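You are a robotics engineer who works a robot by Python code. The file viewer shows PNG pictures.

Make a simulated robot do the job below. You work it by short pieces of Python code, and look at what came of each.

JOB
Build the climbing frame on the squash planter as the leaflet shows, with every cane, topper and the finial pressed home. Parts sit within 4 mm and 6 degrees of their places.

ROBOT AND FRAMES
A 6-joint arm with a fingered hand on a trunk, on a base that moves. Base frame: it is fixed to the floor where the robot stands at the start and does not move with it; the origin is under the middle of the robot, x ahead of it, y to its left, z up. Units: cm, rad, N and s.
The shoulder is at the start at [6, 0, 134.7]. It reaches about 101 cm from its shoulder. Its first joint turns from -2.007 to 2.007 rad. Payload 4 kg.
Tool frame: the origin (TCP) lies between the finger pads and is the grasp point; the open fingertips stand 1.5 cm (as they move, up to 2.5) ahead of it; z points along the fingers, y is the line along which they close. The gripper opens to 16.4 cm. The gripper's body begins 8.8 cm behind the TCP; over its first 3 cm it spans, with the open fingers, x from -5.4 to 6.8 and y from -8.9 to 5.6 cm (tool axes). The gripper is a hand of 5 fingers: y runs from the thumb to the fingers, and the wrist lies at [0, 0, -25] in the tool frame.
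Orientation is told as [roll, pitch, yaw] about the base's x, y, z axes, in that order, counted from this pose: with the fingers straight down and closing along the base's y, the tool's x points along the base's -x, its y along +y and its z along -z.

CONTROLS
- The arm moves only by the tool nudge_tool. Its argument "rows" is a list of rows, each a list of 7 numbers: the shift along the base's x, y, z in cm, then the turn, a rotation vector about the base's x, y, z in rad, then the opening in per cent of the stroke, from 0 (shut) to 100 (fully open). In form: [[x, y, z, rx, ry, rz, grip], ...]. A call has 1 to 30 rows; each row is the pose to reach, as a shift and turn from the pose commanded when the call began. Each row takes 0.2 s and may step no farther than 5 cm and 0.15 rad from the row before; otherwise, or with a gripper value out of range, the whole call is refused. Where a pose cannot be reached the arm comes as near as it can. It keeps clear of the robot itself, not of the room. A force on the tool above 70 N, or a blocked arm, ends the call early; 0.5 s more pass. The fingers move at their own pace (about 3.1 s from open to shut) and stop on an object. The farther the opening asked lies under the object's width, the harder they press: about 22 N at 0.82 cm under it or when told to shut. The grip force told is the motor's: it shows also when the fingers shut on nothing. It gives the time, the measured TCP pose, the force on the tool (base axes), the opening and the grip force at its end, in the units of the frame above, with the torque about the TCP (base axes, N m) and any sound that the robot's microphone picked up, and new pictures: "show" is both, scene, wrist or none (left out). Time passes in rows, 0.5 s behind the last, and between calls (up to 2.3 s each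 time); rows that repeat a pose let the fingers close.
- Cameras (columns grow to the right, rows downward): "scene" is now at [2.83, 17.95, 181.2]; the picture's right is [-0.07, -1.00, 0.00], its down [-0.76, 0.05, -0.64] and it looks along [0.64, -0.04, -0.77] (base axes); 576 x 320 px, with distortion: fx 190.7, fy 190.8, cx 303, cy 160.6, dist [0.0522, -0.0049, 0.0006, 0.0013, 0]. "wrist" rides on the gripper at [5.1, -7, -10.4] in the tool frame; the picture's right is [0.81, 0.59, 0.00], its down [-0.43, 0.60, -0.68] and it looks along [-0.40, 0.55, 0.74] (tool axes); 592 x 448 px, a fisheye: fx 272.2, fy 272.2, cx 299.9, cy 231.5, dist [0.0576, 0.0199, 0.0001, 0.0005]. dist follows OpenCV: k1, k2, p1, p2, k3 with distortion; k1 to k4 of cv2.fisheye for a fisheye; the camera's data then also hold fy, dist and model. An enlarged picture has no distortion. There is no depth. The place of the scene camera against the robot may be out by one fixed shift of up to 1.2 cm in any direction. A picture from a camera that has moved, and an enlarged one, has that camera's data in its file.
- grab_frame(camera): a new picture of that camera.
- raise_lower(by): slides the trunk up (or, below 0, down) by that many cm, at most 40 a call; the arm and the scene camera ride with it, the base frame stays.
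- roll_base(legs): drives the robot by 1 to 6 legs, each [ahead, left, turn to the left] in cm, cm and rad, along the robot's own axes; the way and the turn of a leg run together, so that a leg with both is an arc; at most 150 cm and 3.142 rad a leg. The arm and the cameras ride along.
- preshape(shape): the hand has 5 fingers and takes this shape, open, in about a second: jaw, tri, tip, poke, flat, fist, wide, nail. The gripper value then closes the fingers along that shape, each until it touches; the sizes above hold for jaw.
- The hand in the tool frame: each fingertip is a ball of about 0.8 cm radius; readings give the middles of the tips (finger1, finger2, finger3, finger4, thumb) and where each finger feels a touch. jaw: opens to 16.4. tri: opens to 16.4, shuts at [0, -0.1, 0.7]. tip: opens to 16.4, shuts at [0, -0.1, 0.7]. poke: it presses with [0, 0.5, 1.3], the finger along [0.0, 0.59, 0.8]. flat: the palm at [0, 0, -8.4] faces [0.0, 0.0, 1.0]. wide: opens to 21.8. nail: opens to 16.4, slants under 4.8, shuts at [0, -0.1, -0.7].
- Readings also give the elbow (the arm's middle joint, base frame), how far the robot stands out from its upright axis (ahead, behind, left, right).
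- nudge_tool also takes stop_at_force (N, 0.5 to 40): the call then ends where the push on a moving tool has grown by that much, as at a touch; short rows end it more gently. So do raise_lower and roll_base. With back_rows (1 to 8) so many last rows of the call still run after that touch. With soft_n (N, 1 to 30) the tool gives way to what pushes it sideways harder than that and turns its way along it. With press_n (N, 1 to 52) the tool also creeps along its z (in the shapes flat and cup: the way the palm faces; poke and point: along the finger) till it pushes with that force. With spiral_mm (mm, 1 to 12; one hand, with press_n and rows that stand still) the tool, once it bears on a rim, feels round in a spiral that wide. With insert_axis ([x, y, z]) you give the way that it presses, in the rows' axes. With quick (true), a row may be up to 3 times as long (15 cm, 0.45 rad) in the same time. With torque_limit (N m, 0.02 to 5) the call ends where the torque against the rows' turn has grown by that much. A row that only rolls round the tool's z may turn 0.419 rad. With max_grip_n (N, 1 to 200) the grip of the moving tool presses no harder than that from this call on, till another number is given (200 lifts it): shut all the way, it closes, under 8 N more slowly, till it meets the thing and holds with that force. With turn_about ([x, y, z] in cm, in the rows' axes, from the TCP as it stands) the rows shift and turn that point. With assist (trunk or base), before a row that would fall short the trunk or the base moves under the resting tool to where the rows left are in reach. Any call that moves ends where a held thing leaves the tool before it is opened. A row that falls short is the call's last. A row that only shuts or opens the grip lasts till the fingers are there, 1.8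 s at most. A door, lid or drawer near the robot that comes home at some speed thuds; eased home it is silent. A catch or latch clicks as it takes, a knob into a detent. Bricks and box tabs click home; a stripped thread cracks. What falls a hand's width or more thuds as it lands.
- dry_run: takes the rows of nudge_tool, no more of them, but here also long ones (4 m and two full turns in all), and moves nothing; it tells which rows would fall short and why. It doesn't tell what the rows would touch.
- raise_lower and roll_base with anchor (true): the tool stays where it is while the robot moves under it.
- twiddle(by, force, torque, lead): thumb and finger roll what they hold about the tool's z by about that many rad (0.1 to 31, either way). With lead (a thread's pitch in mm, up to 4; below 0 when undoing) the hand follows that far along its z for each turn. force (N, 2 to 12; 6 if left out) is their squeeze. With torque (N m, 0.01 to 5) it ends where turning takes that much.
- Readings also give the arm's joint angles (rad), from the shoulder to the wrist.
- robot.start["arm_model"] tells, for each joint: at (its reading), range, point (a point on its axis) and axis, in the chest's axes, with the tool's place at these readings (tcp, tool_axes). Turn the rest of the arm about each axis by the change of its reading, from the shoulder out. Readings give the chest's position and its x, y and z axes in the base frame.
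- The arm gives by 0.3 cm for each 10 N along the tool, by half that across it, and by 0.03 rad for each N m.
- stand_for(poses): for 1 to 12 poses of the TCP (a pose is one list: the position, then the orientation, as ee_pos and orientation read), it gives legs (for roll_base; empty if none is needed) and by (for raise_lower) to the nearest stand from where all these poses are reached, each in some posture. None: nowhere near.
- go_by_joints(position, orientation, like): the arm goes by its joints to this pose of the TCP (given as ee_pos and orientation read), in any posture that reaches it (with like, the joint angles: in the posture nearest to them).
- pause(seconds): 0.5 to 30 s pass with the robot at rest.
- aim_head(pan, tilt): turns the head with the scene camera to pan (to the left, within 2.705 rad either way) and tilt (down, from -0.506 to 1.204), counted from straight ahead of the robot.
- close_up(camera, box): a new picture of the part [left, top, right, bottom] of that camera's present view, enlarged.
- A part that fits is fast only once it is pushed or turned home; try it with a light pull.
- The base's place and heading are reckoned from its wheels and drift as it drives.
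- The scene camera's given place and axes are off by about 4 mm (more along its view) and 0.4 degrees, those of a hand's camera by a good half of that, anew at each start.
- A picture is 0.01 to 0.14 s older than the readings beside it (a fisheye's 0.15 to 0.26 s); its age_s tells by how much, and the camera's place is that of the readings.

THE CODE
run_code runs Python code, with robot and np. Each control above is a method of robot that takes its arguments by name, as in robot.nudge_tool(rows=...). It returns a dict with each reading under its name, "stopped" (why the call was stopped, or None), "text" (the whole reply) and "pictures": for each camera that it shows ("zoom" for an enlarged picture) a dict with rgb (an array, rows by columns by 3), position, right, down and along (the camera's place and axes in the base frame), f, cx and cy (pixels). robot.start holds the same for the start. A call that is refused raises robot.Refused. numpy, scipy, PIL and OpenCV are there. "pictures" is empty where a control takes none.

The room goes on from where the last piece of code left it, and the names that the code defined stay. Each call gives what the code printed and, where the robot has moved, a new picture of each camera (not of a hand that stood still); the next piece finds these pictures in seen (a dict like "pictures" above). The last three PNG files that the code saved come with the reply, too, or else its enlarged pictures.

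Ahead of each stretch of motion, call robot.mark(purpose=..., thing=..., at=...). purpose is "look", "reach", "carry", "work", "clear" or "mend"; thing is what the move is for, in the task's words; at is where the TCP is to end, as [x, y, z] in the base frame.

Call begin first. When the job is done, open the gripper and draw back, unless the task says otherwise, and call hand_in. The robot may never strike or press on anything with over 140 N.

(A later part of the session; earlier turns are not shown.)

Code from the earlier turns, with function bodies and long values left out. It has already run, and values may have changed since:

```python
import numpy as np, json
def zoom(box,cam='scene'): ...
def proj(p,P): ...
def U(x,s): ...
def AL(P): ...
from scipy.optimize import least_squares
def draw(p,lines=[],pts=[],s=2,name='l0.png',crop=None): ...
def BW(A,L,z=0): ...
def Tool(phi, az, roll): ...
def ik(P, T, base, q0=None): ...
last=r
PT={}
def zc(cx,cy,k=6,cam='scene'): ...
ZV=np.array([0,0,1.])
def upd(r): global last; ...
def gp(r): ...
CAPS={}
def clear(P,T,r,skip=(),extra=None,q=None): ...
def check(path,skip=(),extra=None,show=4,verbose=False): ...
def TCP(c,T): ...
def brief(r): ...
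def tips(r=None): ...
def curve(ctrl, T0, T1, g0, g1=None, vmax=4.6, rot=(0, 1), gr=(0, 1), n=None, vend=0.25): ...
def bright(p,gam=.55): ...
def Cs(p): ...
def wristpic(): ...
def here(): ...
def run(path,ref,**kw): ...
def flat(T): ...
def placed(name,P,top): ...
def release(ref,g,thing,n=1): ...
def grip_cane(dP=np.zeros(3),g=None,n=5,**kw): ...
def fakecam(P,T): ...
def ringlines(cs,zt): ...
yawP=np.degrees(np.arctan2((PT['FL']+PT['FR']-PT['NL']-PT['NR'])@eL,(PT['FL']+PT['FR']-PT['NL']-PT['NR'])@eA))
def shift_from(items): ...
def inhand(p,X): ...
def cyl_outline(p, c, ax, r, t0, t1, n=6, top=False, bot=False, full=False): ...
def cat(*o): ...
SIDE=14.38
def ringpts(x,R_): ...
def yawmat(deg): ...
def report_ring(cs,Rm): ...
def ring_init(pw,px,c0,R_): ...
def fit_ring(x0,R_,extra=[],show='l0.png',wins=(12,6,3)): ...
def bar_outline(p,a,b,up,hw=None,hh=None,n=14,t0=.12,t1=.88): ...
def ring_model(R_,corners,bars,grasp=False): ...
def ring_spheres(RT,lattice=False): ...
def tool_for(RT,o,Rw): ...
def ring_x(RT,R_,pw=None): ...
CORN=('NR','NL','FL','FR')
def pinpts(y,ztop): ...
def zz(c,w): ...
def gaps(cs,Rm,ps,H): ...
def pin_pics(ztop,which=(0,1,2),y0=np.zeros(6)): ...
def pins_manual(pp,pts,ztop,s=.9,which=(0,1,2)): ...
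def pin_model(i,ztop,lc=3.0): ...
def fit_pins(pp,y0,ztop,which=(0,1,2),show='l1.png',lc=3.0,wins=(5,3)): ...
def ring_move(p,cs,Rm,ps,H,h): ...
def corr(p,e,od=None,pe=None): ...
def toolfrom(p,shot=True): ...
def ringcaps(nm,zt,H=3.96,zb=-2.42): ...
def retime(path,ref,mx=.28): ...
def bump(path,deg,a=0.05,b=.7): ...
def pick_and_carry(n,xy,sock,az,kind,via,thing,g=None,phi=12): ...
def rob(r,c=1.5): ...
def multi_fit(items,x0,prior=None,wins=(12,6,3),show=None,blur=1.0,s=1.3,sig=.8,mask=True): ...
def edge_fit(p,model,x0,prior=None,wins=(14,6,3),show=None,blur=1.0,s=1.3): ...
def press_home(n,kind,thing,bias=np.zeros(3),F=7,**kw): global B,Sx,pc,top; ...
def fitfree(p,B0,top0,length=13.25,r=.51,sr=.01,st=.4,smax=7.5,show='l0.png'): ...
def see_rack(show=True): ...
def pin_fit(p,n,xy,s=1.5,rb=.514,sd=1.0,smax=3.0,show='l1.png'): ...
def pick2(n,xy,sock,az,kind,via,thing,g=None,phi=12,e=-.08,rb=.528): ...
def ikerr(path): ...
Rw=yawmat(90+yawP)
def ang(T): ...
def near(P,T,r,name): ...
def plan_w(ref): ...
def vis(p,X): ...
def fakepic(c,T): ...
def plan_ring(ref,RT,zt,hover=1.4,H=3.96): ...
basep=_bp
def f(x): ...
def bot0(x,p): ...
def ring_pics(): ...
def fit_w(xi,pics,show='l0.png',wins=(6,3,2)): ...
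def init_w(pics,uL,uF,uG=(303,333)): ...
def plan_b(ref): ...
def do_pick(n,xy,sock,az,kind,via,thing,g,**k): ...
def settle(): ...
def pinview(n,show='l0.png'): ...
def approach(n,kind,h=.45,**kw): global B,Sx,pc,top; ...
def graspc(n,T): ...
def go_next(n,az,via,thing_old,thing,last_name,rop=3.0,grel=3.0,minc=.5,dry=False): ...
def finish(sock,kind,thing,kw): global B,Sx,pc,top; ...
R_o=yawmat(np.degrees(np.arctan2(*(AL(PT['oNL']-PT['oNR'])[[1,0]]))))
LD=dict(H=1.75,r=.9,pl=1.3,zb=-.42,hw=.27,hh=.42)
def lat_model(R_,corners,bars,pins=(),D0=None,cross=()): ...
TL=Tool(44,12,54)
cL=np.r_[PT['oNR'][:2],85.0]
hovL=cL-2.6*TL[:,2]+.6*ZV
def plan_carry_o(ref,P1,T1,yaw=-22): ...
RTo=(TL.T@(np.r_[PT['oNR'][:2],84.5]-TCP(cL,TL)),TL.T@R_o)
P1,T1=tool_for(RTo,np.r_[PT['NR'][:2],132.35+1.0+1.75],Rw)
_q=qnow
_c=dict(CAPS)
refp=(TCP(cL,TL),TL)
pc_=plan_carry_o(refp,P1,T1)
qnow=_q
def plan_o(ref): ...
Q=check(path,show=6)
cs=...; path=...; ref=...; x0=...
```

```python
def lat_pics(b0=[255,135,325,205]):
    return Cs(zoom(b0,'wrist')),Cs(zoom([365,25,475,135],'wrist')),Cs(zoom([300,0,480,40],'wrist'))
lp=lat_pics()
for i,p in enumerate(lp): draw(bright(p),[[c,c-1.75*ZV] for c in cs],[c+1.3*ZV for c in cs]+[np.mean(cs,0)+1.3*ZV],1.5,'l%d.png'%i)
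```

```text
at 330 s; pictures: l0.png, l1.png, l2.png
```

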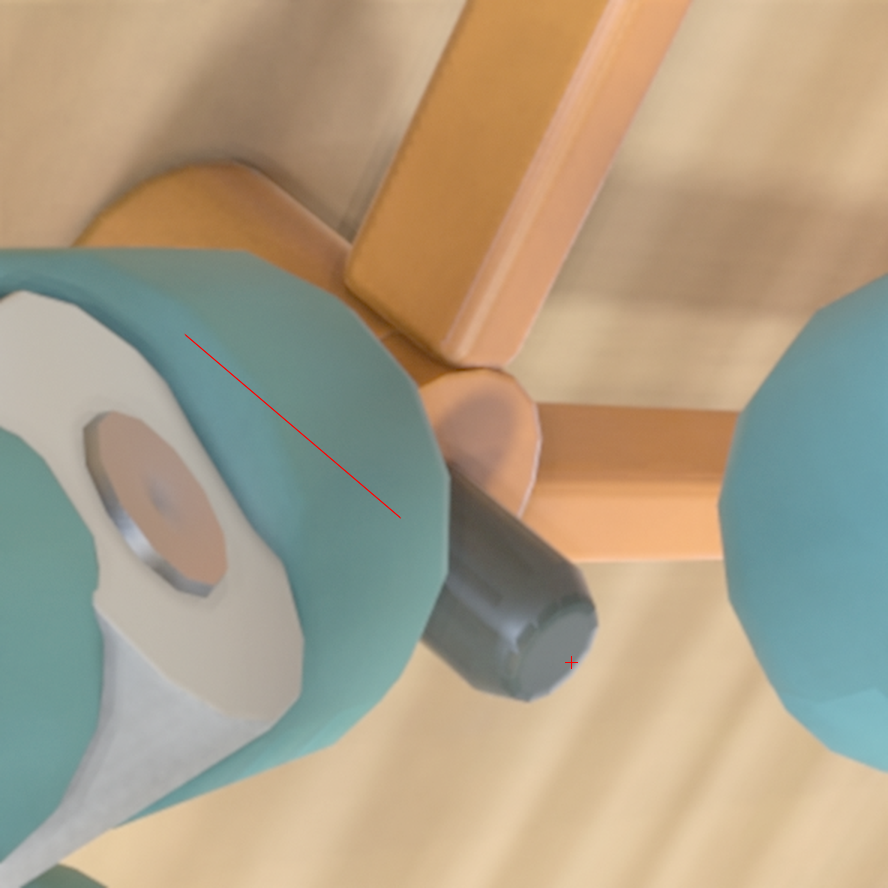

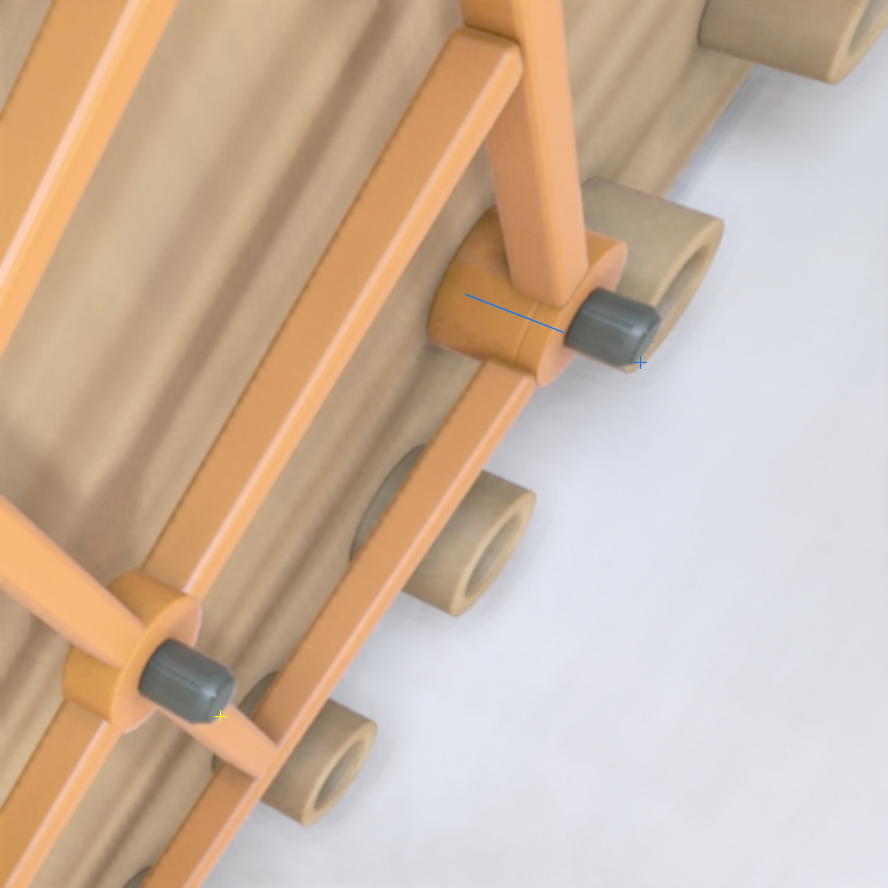

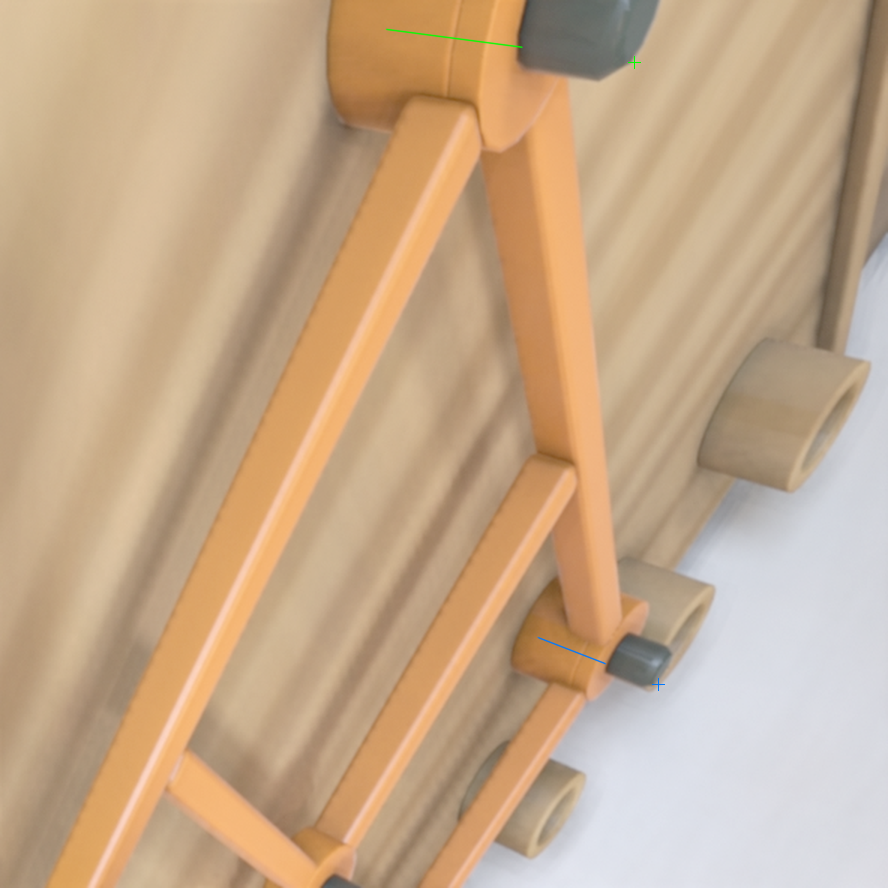

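```python
def lat_init(lp,u0,u2,uh,xp,sp=.3,sr=.02,s=1.5):
    def f(x):
        cs,Rm=ringpts(x,R_o);up=Rm[:,2]*LD['pl'];V=lambda u:np.array([U(u[0],s),U(u[1],s)])
        o=[(proj(lp[1],cs[2]+up)-V(u2))/2,(proj(lp[1],np.mean(cs,0)+up)-V(uh))/2,(x[:3]-xp[:3])/sp,(x[3:]-xp[3:])/sr]
        if u0: o.append((proj(lp[0],cs[0]+up)-V(u0))/3)
        return np.concatenate(o)
    o=least_squares(f,xp);print(o.fun.round(1));return o.x
xi=lat_init(lp,(556,648),(650,338),(222,700),x0)
items=[(lp[0],lat_model(R_o,[],[(0,1)],[0])),(lp[1],lat_model(R_o,[2],[(2,3)],[2,4])),(lp[2],lat_model(R_o,[1,2],[(0,1),(1,2)],[1]))]
D0=np.array(list(LD.values()))
x,e,n=multi_fit(items,np.r_[xi,D0],lambda y:np.r_[(y[:3]-x0[:3])/.3,y[3:6]/.02,(y[6:]-D0)/.1],show='l0.png',wins=(10,6,3,2),s=1.0,mask=False)
print(AL(x[:3]-x0[:3]),np.degrees(AL(x[3:6])),dict(zip(LD,x[6:].round(2))),e,n)
```

```text
[ 0.  -0.1 -0.1  0.2 -0.7  0.  -0.  -0.  -0.1  0.4  0.1 -0.1]
[-0.26  0.1  -0.01] [-0.17  0.06  0.2 ] {'H': np.float64(1.74), 'r': np.float64(0.9), 'pl': np.float64(1.37), 'zb': np.float64(-0.2), 'hw': np.float64(0.25), 'hh': np.float64(0.44)} 0.24273471994413726 162
at 330 s; pictures: l0.png
```

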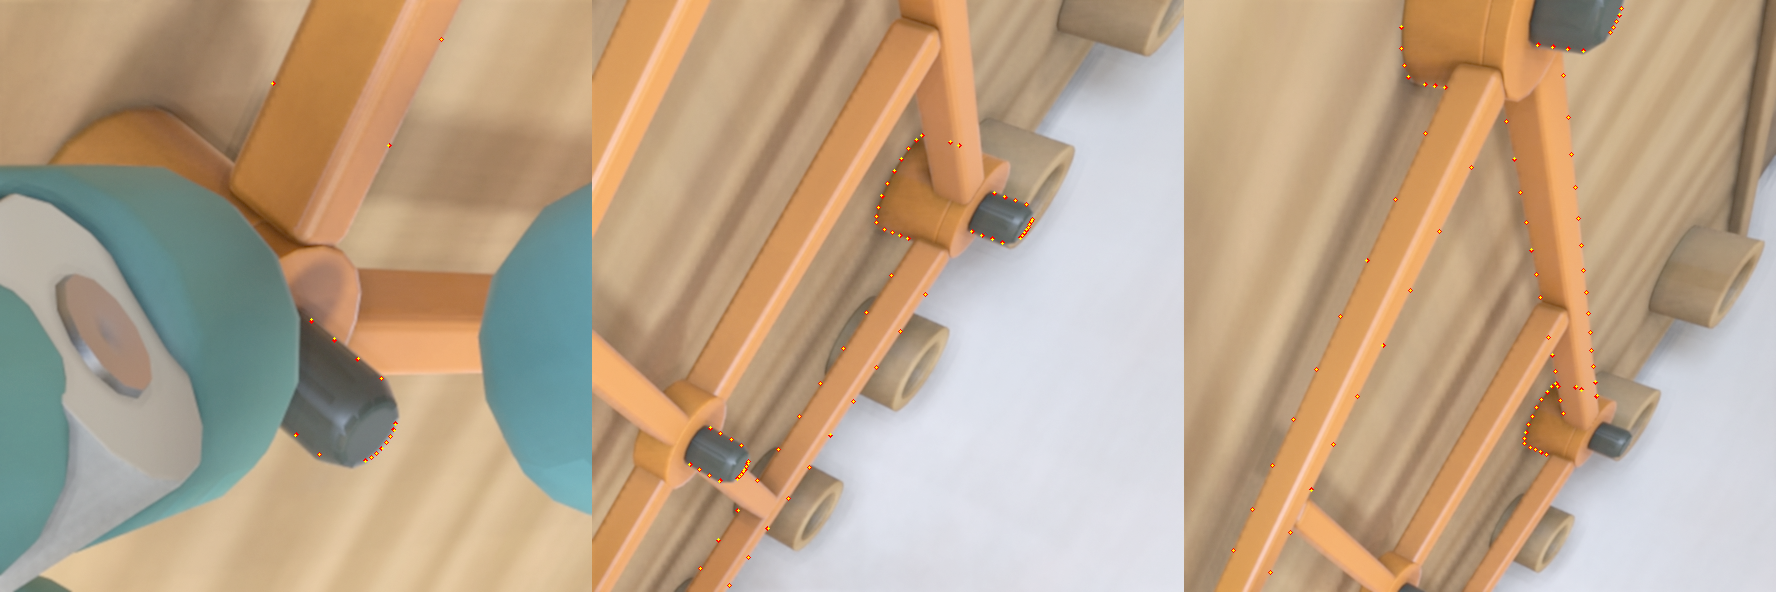

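```python
LD.update(H=2.03,r=.9,pl=1.08,zb=-.49,hw=.26,hh=.43);xo=x[:6].copy();xo[2]+=.29
P,T=toolfrom(lp[0]);tgt=xo[:3]+.44*ZV+.08*flat(T);dP=tgt-(P+.7*T[:,2]);print(AL(dP));g=gp(2.35)
rows=[[float(v) for v in np.r_[dP[:2]*a,dP[2]*b,0,0,0,g]] for a,b in ((.35,.2),(.72,.5),(.93,.78),(1,.95),(1,1))]
r=upd(robot.nudge_tool(rows=rows,stop_at_force=6));brief(r);settle()
lp=(Cs(zoom([255,160,335,240],'wrist')),Cs(zoom([390,40,510,160],'wrist')),Cs(zoom([330,0,520,50],'wrist')))
cs,Rm=ringpts(xo,R_o);P,T=toolfrom(lp[0]);c=P+.7*T[:,2]
for i,p in enumerate(lp): draw(bright(p),[[c_,c_-2.03*ZV] for c_ in cs],[c_+1.08*ZV for c_ in cs]+[np.mean(cs,0)+1.08*ZV,c],1.5 ,'l%d.png'%i)
```

```text
[ 1.83  0.3  -2.44]
t 332.6 stopped None tipsC [ 76.19 -30.35  85.1 ] F(A,L,z) [-1.15 -0.78 -0.7 ] w 3.18 gf 0.1 q [ 0.66  0.97  1.94 -1.08 -0.67  0.91]
    joints allow a turn about the tool's z of: [2.094, -3.84]
at 333 s; pictures: scene, wrist, l0.png, l1.png, l2.png
```

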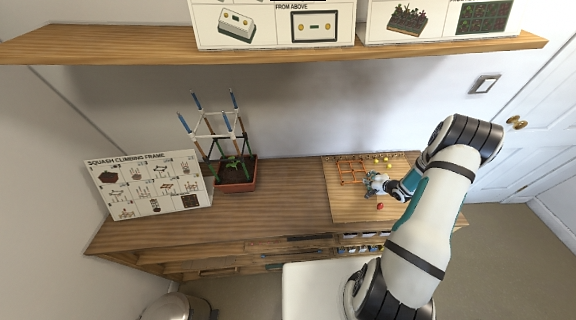

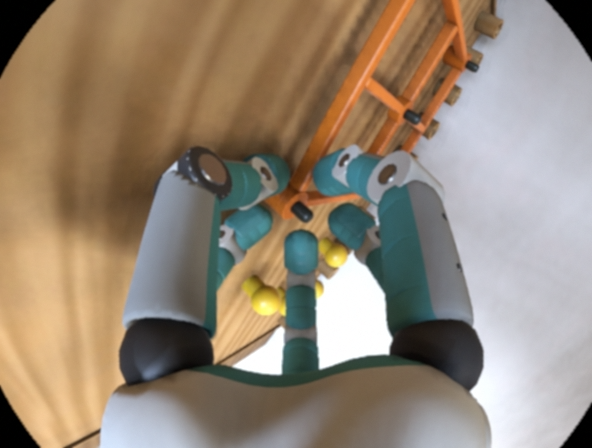

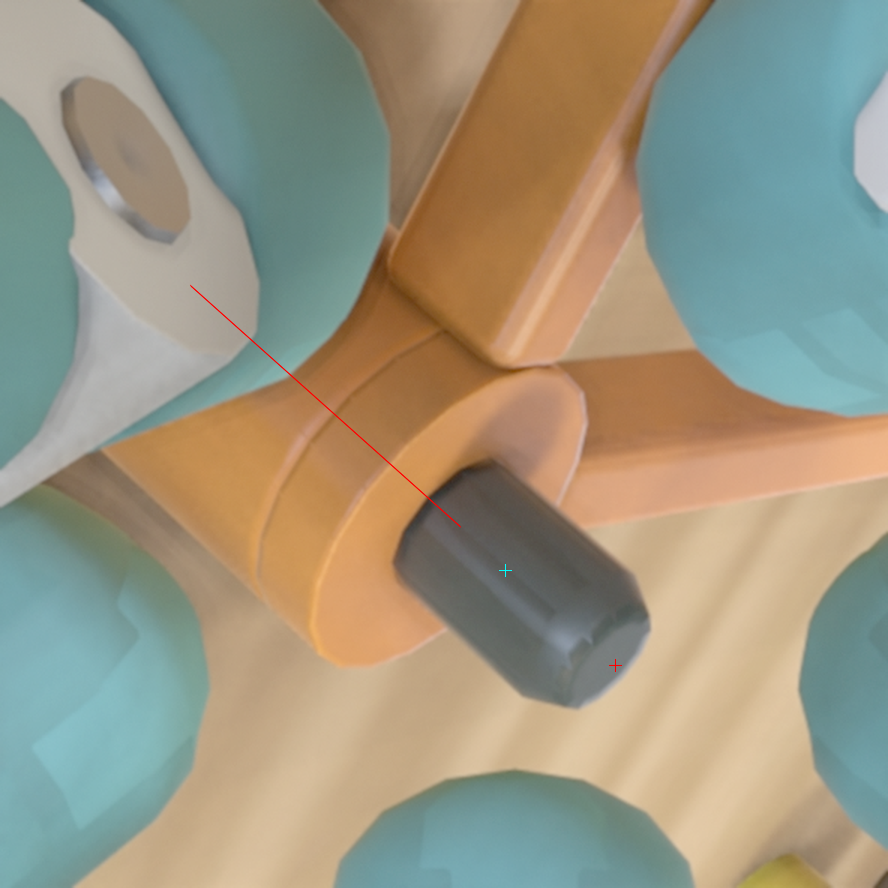

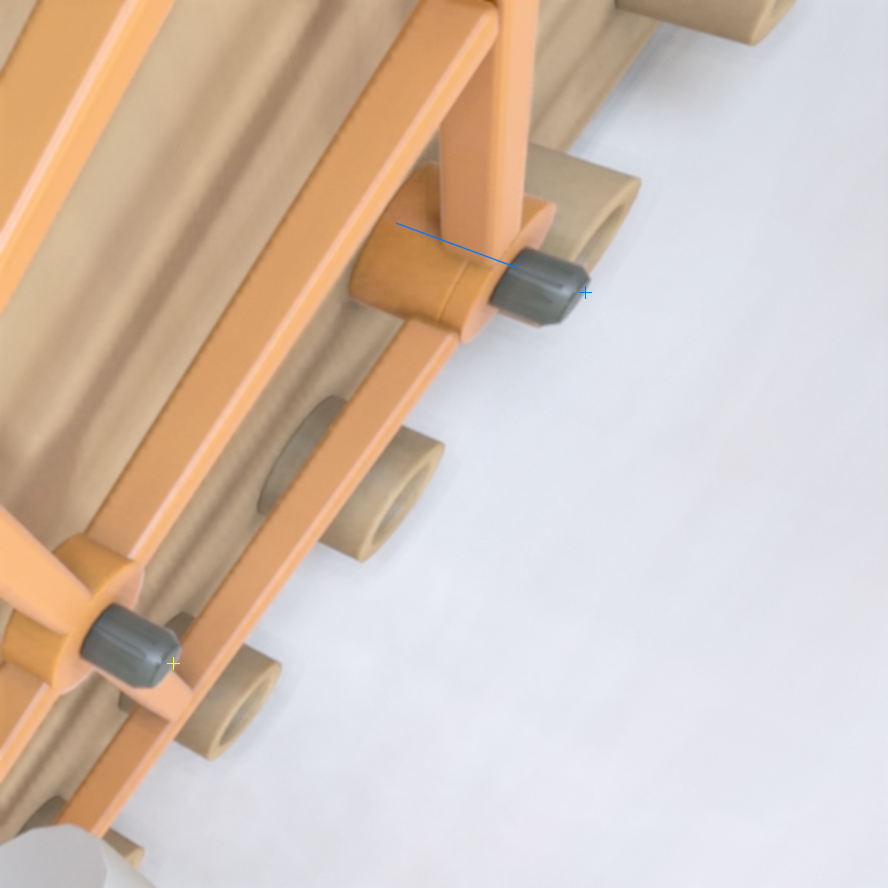

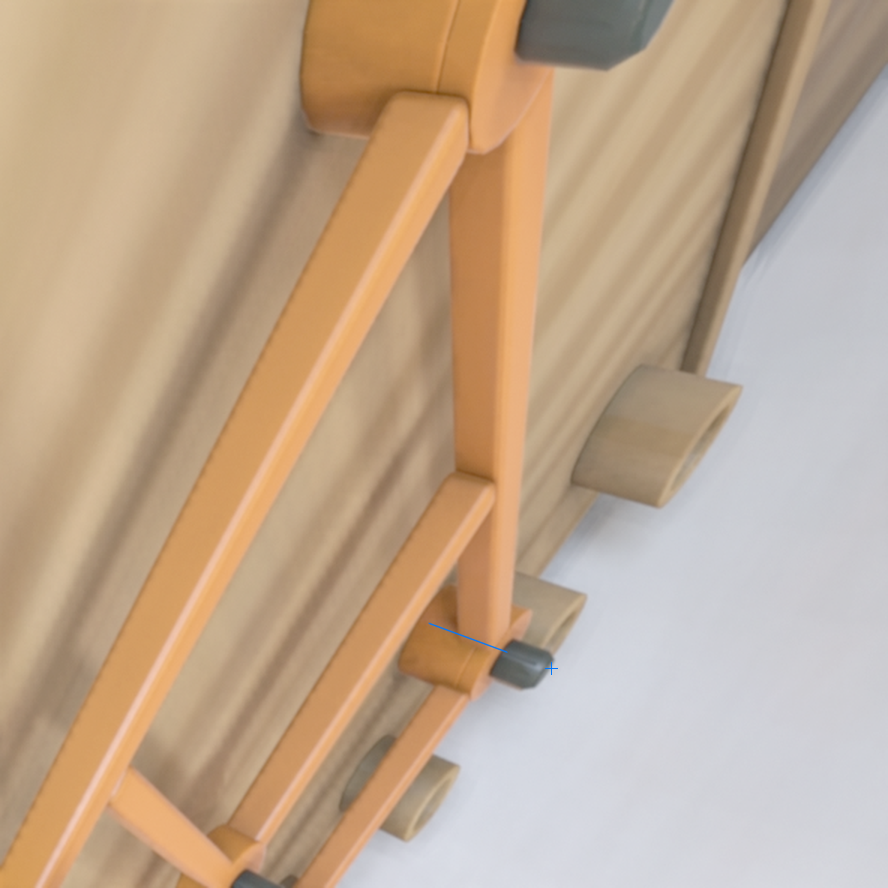

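```python
def lat_fit(lp,xi,show='l0.png',wins=(8,5,3,2),p0=True,sp=.2):
    items=[(lp[1],lat_model(R_o,[2],[(2,3)],[2,4])),(lp[2],lat_model(R_o,[1,2],[(0,1),(1,2)],[1]))]
    if p0: items=[(lp[0],lat_model(R_o,[],[(0,1)],[0] if p0==1 else []))]+items
    x,e,n=multi_fit(items,xi,lambda y:np.r_[(y[:3]-xi[:3])/sp],show=show,wins=wins,s=1.0,mask=False)
    cs,Rm=ringpts(x,R_o);report_ring(cs,Rm);P,T=toolfrom(lp[1]);print('res',round(e,2),n,'post top from centre',AL(cs[0]-P-.7*T[:,2]));return x,cs,Rm
xi=lat_init(lp,(609,662),(575,302),(167,668),xo);xo,cs,Rm=lat_fit(lp,xi,show=None)
gf,_=grip_cane(np.zeros(3),n=5,max_grip_n=11);print(last['fingertips']);settle()
def lat_pics(): return (Cs(zoom([255,160,335,240],'wrist')),Cs(zoom([390,40,520,170],'wrist')),Cs(zoom([330,0,530,50],'wrist')))
lp=lat_pics()
for i,p in enumerate(lp): draw(bright(p),[[c_,c_-2.03*ZV] for c_ in cs],[c_+1.08*ZV for c_ in cs]+[np.mean(cs,0)+1.08*ZV],1.5 ,'l%d.png'%i)
```

```text
[ 0.   0.1  0.  -0.2  0.3 -0.1 -0.2  0.   0.  -0.2 -0.   0.1]
corners [array([ 76.15, -30.39,  84.7 ]), array([ 76.09, -16.01,  84.69]), array([ 90.47, -15.95,  84.68]), array([ 90.53, -30.33,  84.69])] yaw 90.23 tilt 0.06
res 0.2 161 post top from centre [ 0.03 -0.01 -0.36]
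t 335.0 stopped None tipsC [ 76.1  -30.35  85.39] F(A,L,z) [-2.02  0.63  4.7 ] w 1.64 gf 11.1 q [ 0.66  0.96  1.94 -1.09 -0.67  0.92]
    mean force: [-0.23, -0.1, 2.14]
    touch: [[0.42, -0.11, 0.6], [0.19, 0.42, 0.45], [-0.39, 0.33, 0.62], [-1.43, -0.7, 1.18], [-0.11, -1.32, 0.75]]
    joints allow a turn about the tool's z of: [2.094, -3.84]
r [0.92 1.01 0.98 1.85 1.78] rel(A,L,z) [array([0.02, 0.89, 0.25]), array([0.65, 0.16, 0.76]), array([ 0.35, -0.87,  0.31]), array([-0.82, -1.45, -0.83]), array([-1.37,  0.82, -0.84])]
[[0.89, -0.24, 0.68], [0.61, 0.81, 0.65], [-0.56, 0.81, 0.6], [-1.81, -0.39, 0.48], [0.06, -1.78, 0.45]]
at 336 s; pictures: scene, wrist, l0.png, l1.png, l2.png
```

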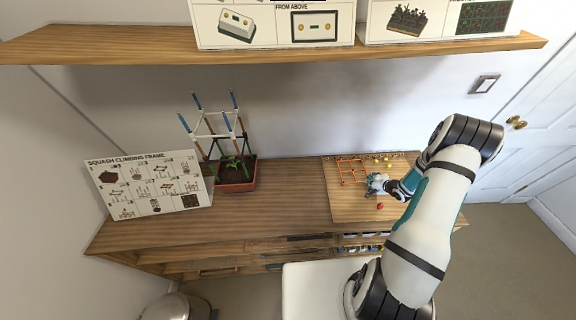

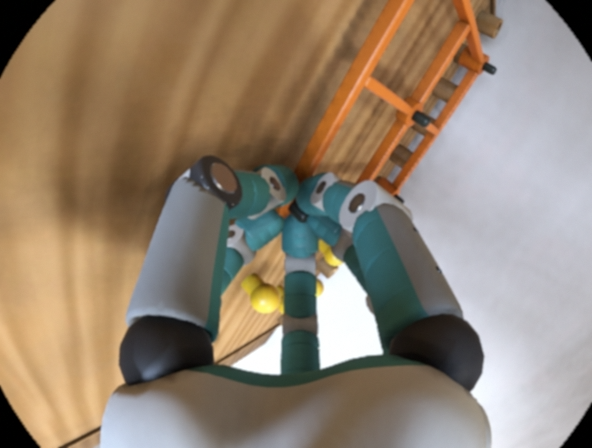

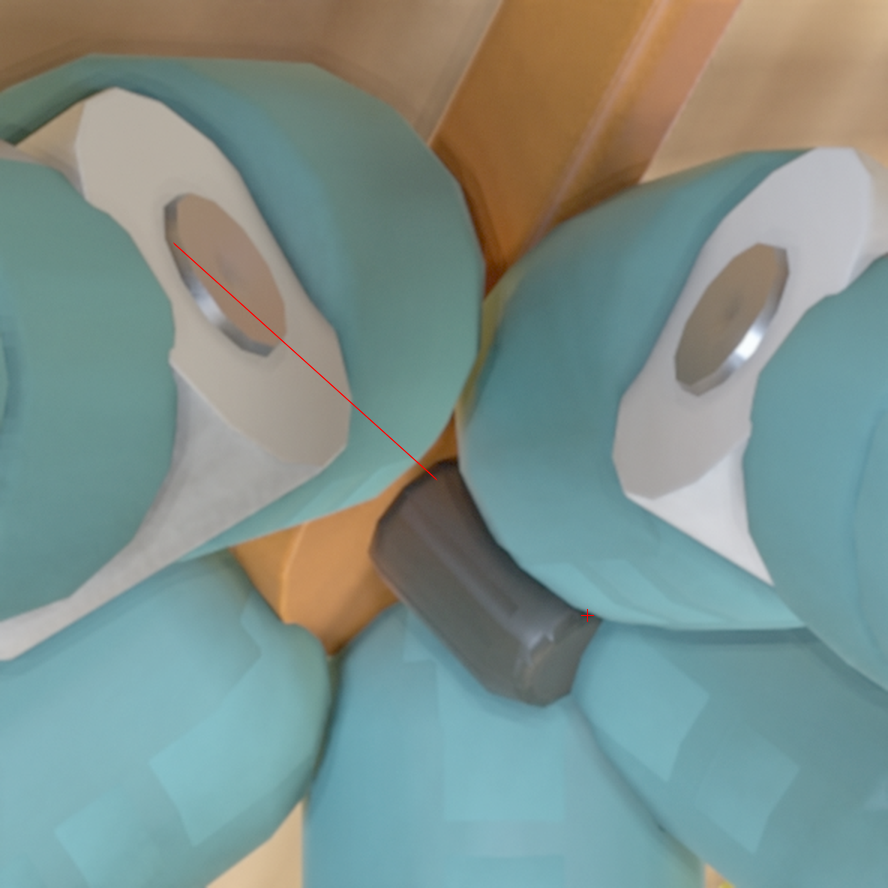

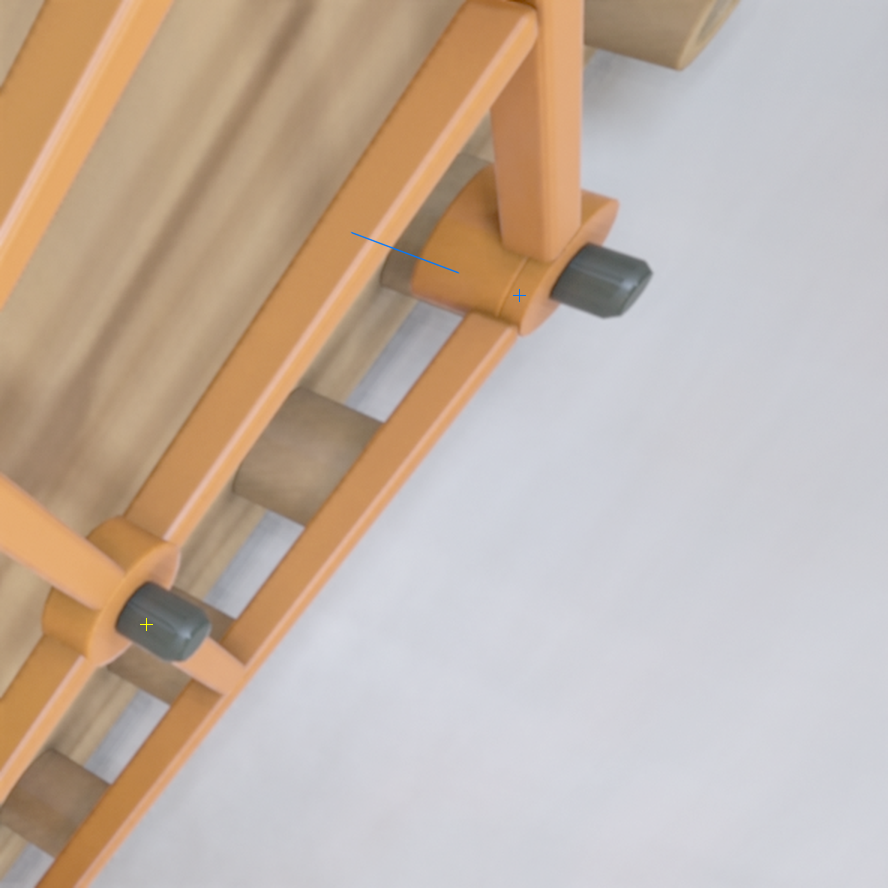

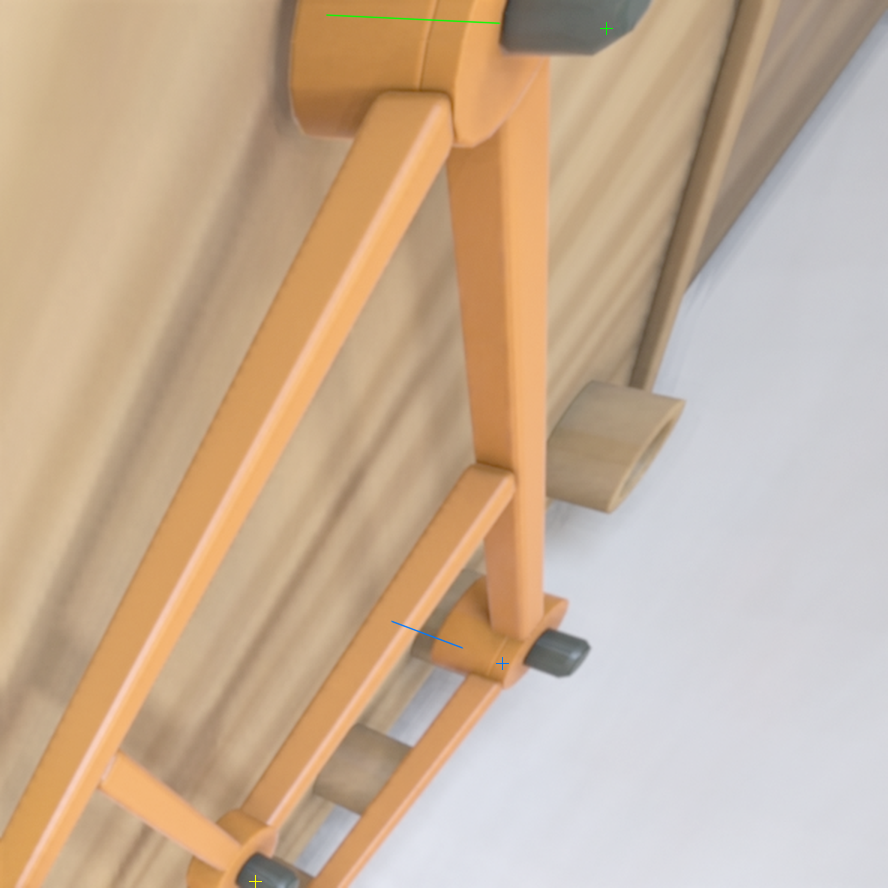

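```python
xi=lat_init(lp,(565,660),(638,292),(196,640),xo,sp=.2,sr=.1)
x,cs,Rm=lat_fit(lp,xi,p0=2)
P,T=toolfrom(lp[1]);RTo=(T.T@(cs[0]-P),T.T@Rm);print(RTo)
for k in ['oFL','oFR','oNL','oNR','obar0','obar1','obar2','obar3']: CAPS.pop(k,None)
def lat_spheres(RT):
    o,Rr=RT;c=[o,o+SIDE*Rr[:,0],o+SIDE*(Rr[:,0]-Rr[:,1]),o-SIDE*Rr[:,1]];S=[];up=Rr[:,2]
    for i in range(4):
        S.append(np.r_[c[i]-1.1*up,.95]);S.append(np.r_[c[i]+.6*up,.45])
        for t in(.2,.35,.5,.65,.8): S.append(np.r_[c[i]+(c[(i+1)%4]-c[i])*t-.5*up,.47])
    S.append(np.r_[np.mean(c,0)-.5*up,.9]);return np.array(S)
P1,T1=tool_for(RTo,np.r_[PT['NR'][:2],132.35+1.0+2.03],Rw);print(ang(T1))
ref=here();path=retime(plan_carry_o(ref,P1,T1),ref);Q=check(path,extra=lat_spheres(RTo),verbose=True,show=8)
```

```text
[ 0.1 -0.2 -0.4  0.4 -0.6 -0.7  0.7  0.6 -0.4  0.3  0.2 -0.2]
corners [array([ 76.04, -30.49,  84.87]), array([ 75.54, -16.12,  85.13]), array([ 89.86, -15.65,  86.32]), array([ 90.36, -30.01,  86.06])] yaw 91.97 tilt 4.85
res 0.26 148 post top from centre [-0.03 -0.03 -0.45]
(array([-0.22, -0.27,  0.99]), array([[ 0.88, -0.29,  0.38],
       [-0.46, -0.71,  0.53],
       [ 0.11, -0.65, -0.76]]))
(np.float64(49.0), np.float64(9.2))
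0 [ 75.55 -30.39  87.61] [ 0.65  0.92  1.97 -1.1  -0.66  0.94] 0.0
1 [ 75.33 -29.74  90.17] [ 0.64  0.84  2.02 -1.12 -0.64  0.97] 0.0
2 [ 74.85 -27.97  93.15] [ 0.61  0.74  2.1  -1.11 -0.63  1.  ] 0.0
3 [ 74.34 -24.29  95.55] [ 0.54  0.65  2.21 -1.   -0.61  0.97] 0.0
4 [ 73.9  -20.26  97.36] [ 0.44  0.56  2.3  -0.83 -0.58  0.92] 0.0
5 [ 73.49 -16.12  98.91] [ 0.31  0.48  2.38 -0.61 -0.54  0.85] 0.0
6 [ 73.08 -12.01 100.58] [ 0.17  0.4   2.44 -0.35 -0.49  0.77] 0.0
7 [ 72.87 -10.02 101.55] [ 0.09  0.36  2.46 -0.19 -0.46  0.71] 0.0
8 [ 72.67  -8.04 102.53] [ 0.02  0.32  2.47 -0.02 -0.42  0.63] 0.0
9 [ 72.46  -6.13 103.66] [-0.06  0.28  2.48  0.17 -0.39  0.53] 0.0
10 [ 72.26  -4.22 104.78] [-0.13  0.25  2.48  0.4  -0.36  0.39] 0.0
11 [ 72.05  -2.41 106.06] [-0.2   0.21  2.47  0.65 -0.34  0.22] 0.0
12 [ 71.85  -0.6  107.33] [-0.27  0.18  2.46  0.92 -0.34  0.02] 0.0
13 [ 71.64   1.1  108.74] [-0.33  0.15  2.44  1.18 -0.35 -0.17] 0.0
14 [ 71.44   2.8  110.16] [-0.39  0.12  2.41  1.41 -0.37 -0.35] 0.0
15 [ 71.25   4.32 111.76] [-0.44  0.09  2.39  1.6  -0.41 -0.5 ] 0.0
16 [ 71.06   5.84 113.36] [-0.48  0.07  2.36  1.76 -0.45 -0.62] 0.0
17 [ 70.73   8.33 117.  ] [-0.55  0.02  2.3   2.   -0.53 -0.83] 0.0
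18 [ 70.47  10.12 121.03] [-0.59 -0.04  2.24  2.17 -0.61 -1.01] 0.0
19 [ 70.3   11.06 125.34] [-0.6  -0.09  2.17  2.31 -0.68 -1.18] 0.0
20 [ 70.25  11.79 129.7 ] [-0.6  -0.14  2.1   2.42 -0.74 -1.35] 0.0
21 [ 70.46  13.44 133.76] [-0.62 -0.15  2.01  2.51 -0.8  -1.49] 0.0
22 [ 71.27  16.89 136.17] [-0.66 -0.1   1.9   2.56 -0.84 -1.55] 0.0
23 [ 72.54  21.02 136.98] [-0.7  -0.02  1.8   2.58 -0.85 -1.59] 0.0
24 [ 74.09  25.13 137.  ] [-0.73  0.07  1.69  2.59 -0.85 -1.62] 0.0
25 [ 75.24  28.39 136.77] [-0.75  0.15  1.61  2.61 -0.85 -1.65] 0.0
26 [ 75.97  30.78 136.53] [-0.77  0.2   1.54  2.62 -0.85 -1.67] 0.0
27 [ 76.37  32.3  136.35] [-0.78  0.24  1.5   2.62 -0.86 -1.67] 0.0
rows 28 max dq 0.27 ik err 0.0 min|q5| 0.34 q end [-0.78  0.24  1.5   2.62 -0.86 -1.67] clear [('shelf', (0.8, 27)), ('bFL', (0.9, 27)), ('bFR', (0.9, 27)), ('bNL', (0.9, 27)), ('bNR', (0.9, 27)), ('bench', (1.7, 0)), ('fin', (4.4, 0)), ('R2NR', (6.0, 19))]
at 336 s; pictures: l0.png
```

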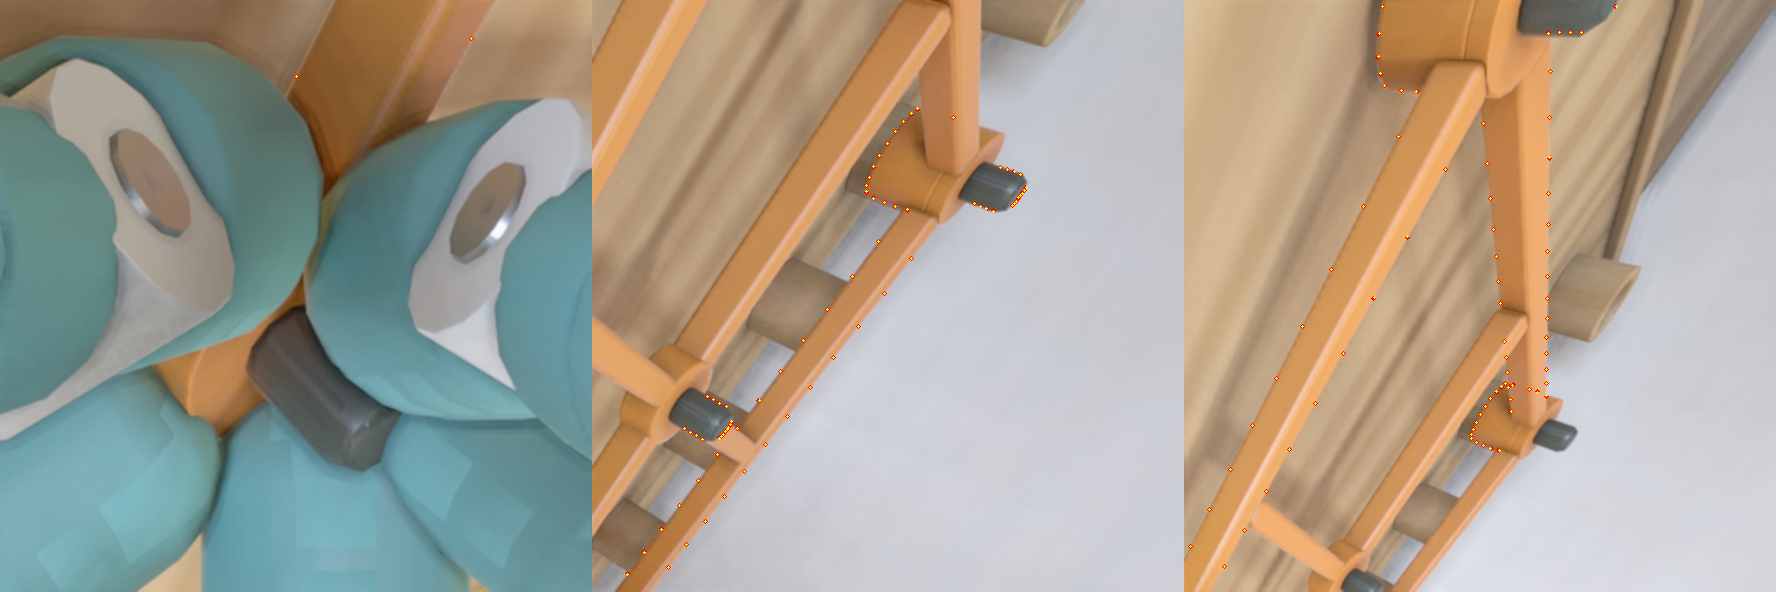

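```python
robot.mark(purpose='carry',thing='orange lattice',at=(P1-2.4*ZV).tolist())
r=upd(robot.nudge_tool(rows=[[0,0,z,0,0,0,0] for z in (.6,1.6,3.0,4.2,4.8)]));brief(r);settle();tips()
lp=lat_pics();x1=ring_x(RTo,R_o);x,cs,Rm=lat_fit(lp,x1,p0=2,wins=(16,10,5,3,2))
print('change',AL(x[:3]-x1[:3]),np.degrees(AL(x[3:]-x1[3:])))
```

```text
t 336.9 stopped None tipsC [ 76.12 -30.57  89.88] F(A,L,z) [-0.35 -0.27 -1.  ] w 1.56 gf 10.9 q [ 0.66  0.84  2.   -1.16 -0.64  1.  ]
    touch: [[0.58, -0.3, 0.84], [0.16, 0.23, 0.44], [-0.26, 0.26, 0.52], [-1.36, -0.79, 1.17], [-0.13, -1.3, 0.84]]
    joints allow a turn about the tool's z of: [1.92, -4.014]
r [0.92 0.94 0.89 1.82 1.76] rel(A,L,z) [array([0.02, 0.89, 0.25]), array([0.64, 0.01, 0.69]), array([ 0.2 , -0.86,  0.19]), array([-0.89, -1.3 , -0.92]), array([-1.25,  0.84, -0.92])]
corners [array([ 76.38, -30.42,  89.1 ]), array([ 76.08, -16.06,  89.81]), array([ 90.38, -15.83,  91.23]), array([ 90.69, -30.19,  90.51])] yaw 91.22 tilt 6.32
res 0.54 106 post top from centre [ 0.26  0.11 -0.71]
change [ 0.29  0.14 -0.26] [ 1.74 -0.92 -0.86]
at 337 s; pictures: scene, wrist, l0.png
```

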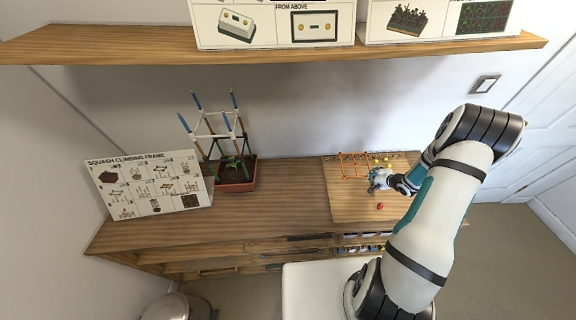

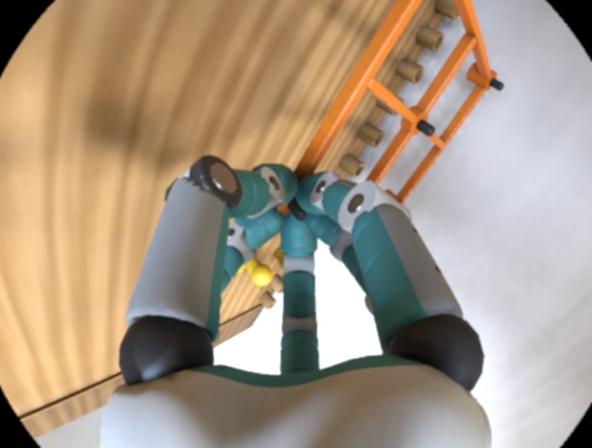

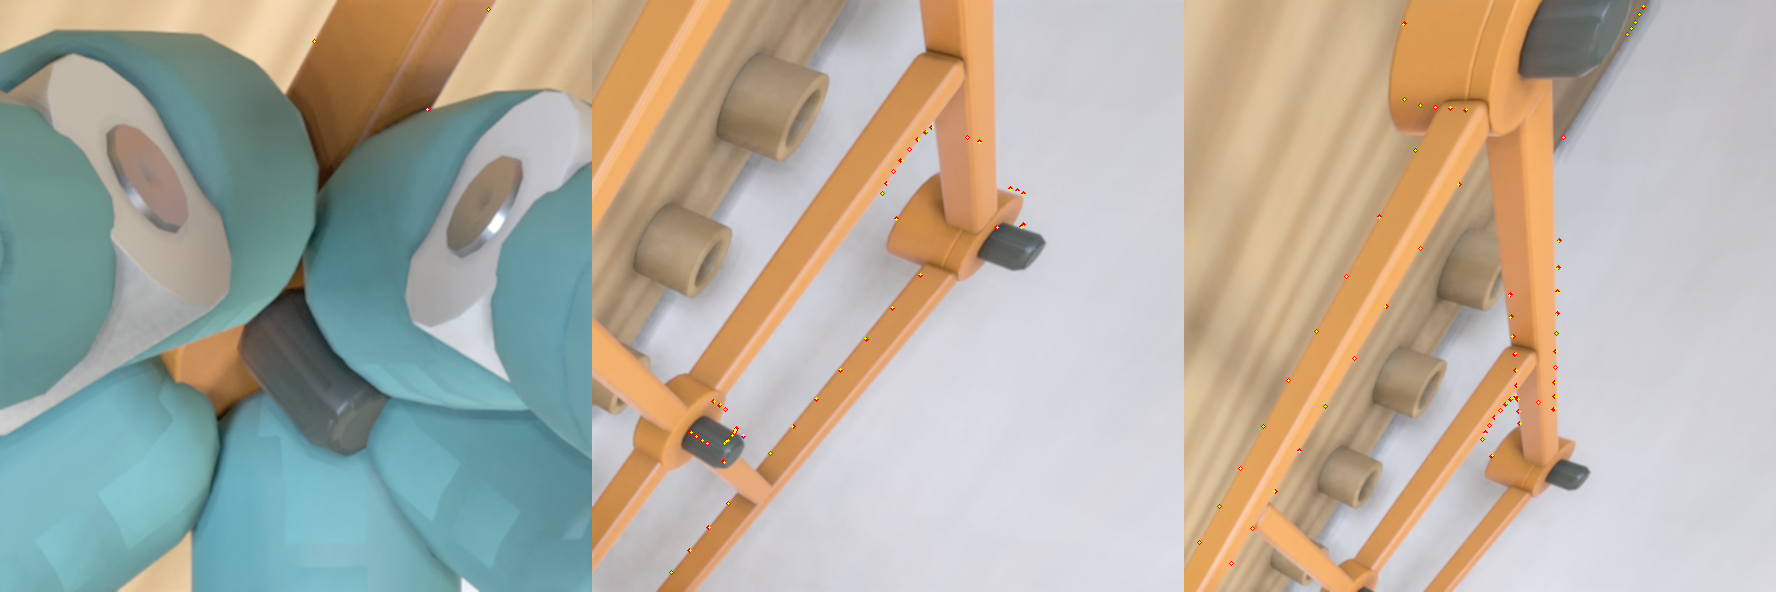

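```python
xi=lat_init(lp,(355,428),(443,252),(143,450),x1,sp=.2,sr=.1,s=1.0)
xa,cs,Rm=lat_fit(lp,xi,p0=2,show=None)
upd(robot.pause(seconds=1.0));tips()
lp=lat_pics();x,cs,Rm=lat_fit(lp,xa,p0=2,wins=(12,8,5,3,2))
print('change',AL(x[:3]-xa[:3]),np.degrees(AL(x[3:]-xa[3:])))
P,T=toolfrom(lp[1]);RTo=(T.T@(cs[0]-P),T.T@Rm);P1,T1=tool_for(RTo,np.r_[PT['NR'][:2],132.35+1.0+2.03],Rw);print(ang(T1))
```

```text
[ 0.  -0.6 -0.4  1.2 -1.5 -0.1 -0.3  0.3 -0.9 -0.6  0.2 -0.3]
corners [array([ 75.99, -30.48,  89.31]), array([ 76.29, -16.1 ,  89.65]), array([ 90.47, -16.45,  91.97]), array([ 90.18, -30.82,  91.63])] yaw 88.84 tilt 9.4
res 0.31 145 post top from centre [-0.13  0.05 -0.5 ]
r [0.92 0.94 0.89 1.82 1.76] rel(A,L,z) [array([0.02, 0.89, 0.25]), array([0.64, 0.01, 0.69]), array([ 0.2 , -0.86,  0.19]), array([-0.89, -1.3 , -0.92]), array([-1.25,  0.84, -0.92])]
corners [array([ 76.01, -30.41,  89.19]), array([ 76.29, -16.04,  89.62]), array([ 90.49, -16.39,  91.9 ]), array([ 90.2 , -30.77,  91.47])] yaw 88.84 tilt 9.27
res 0.24 154 post top from centre [ 0.    0.04 -0.57]
change [ 0.01  0.07 -0.11] [ 0.32  0.18 -0.02]
(np.float64(53.5), np.float64(13.4))
at 338 s; pictures: scene, wrist, l0.png
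```

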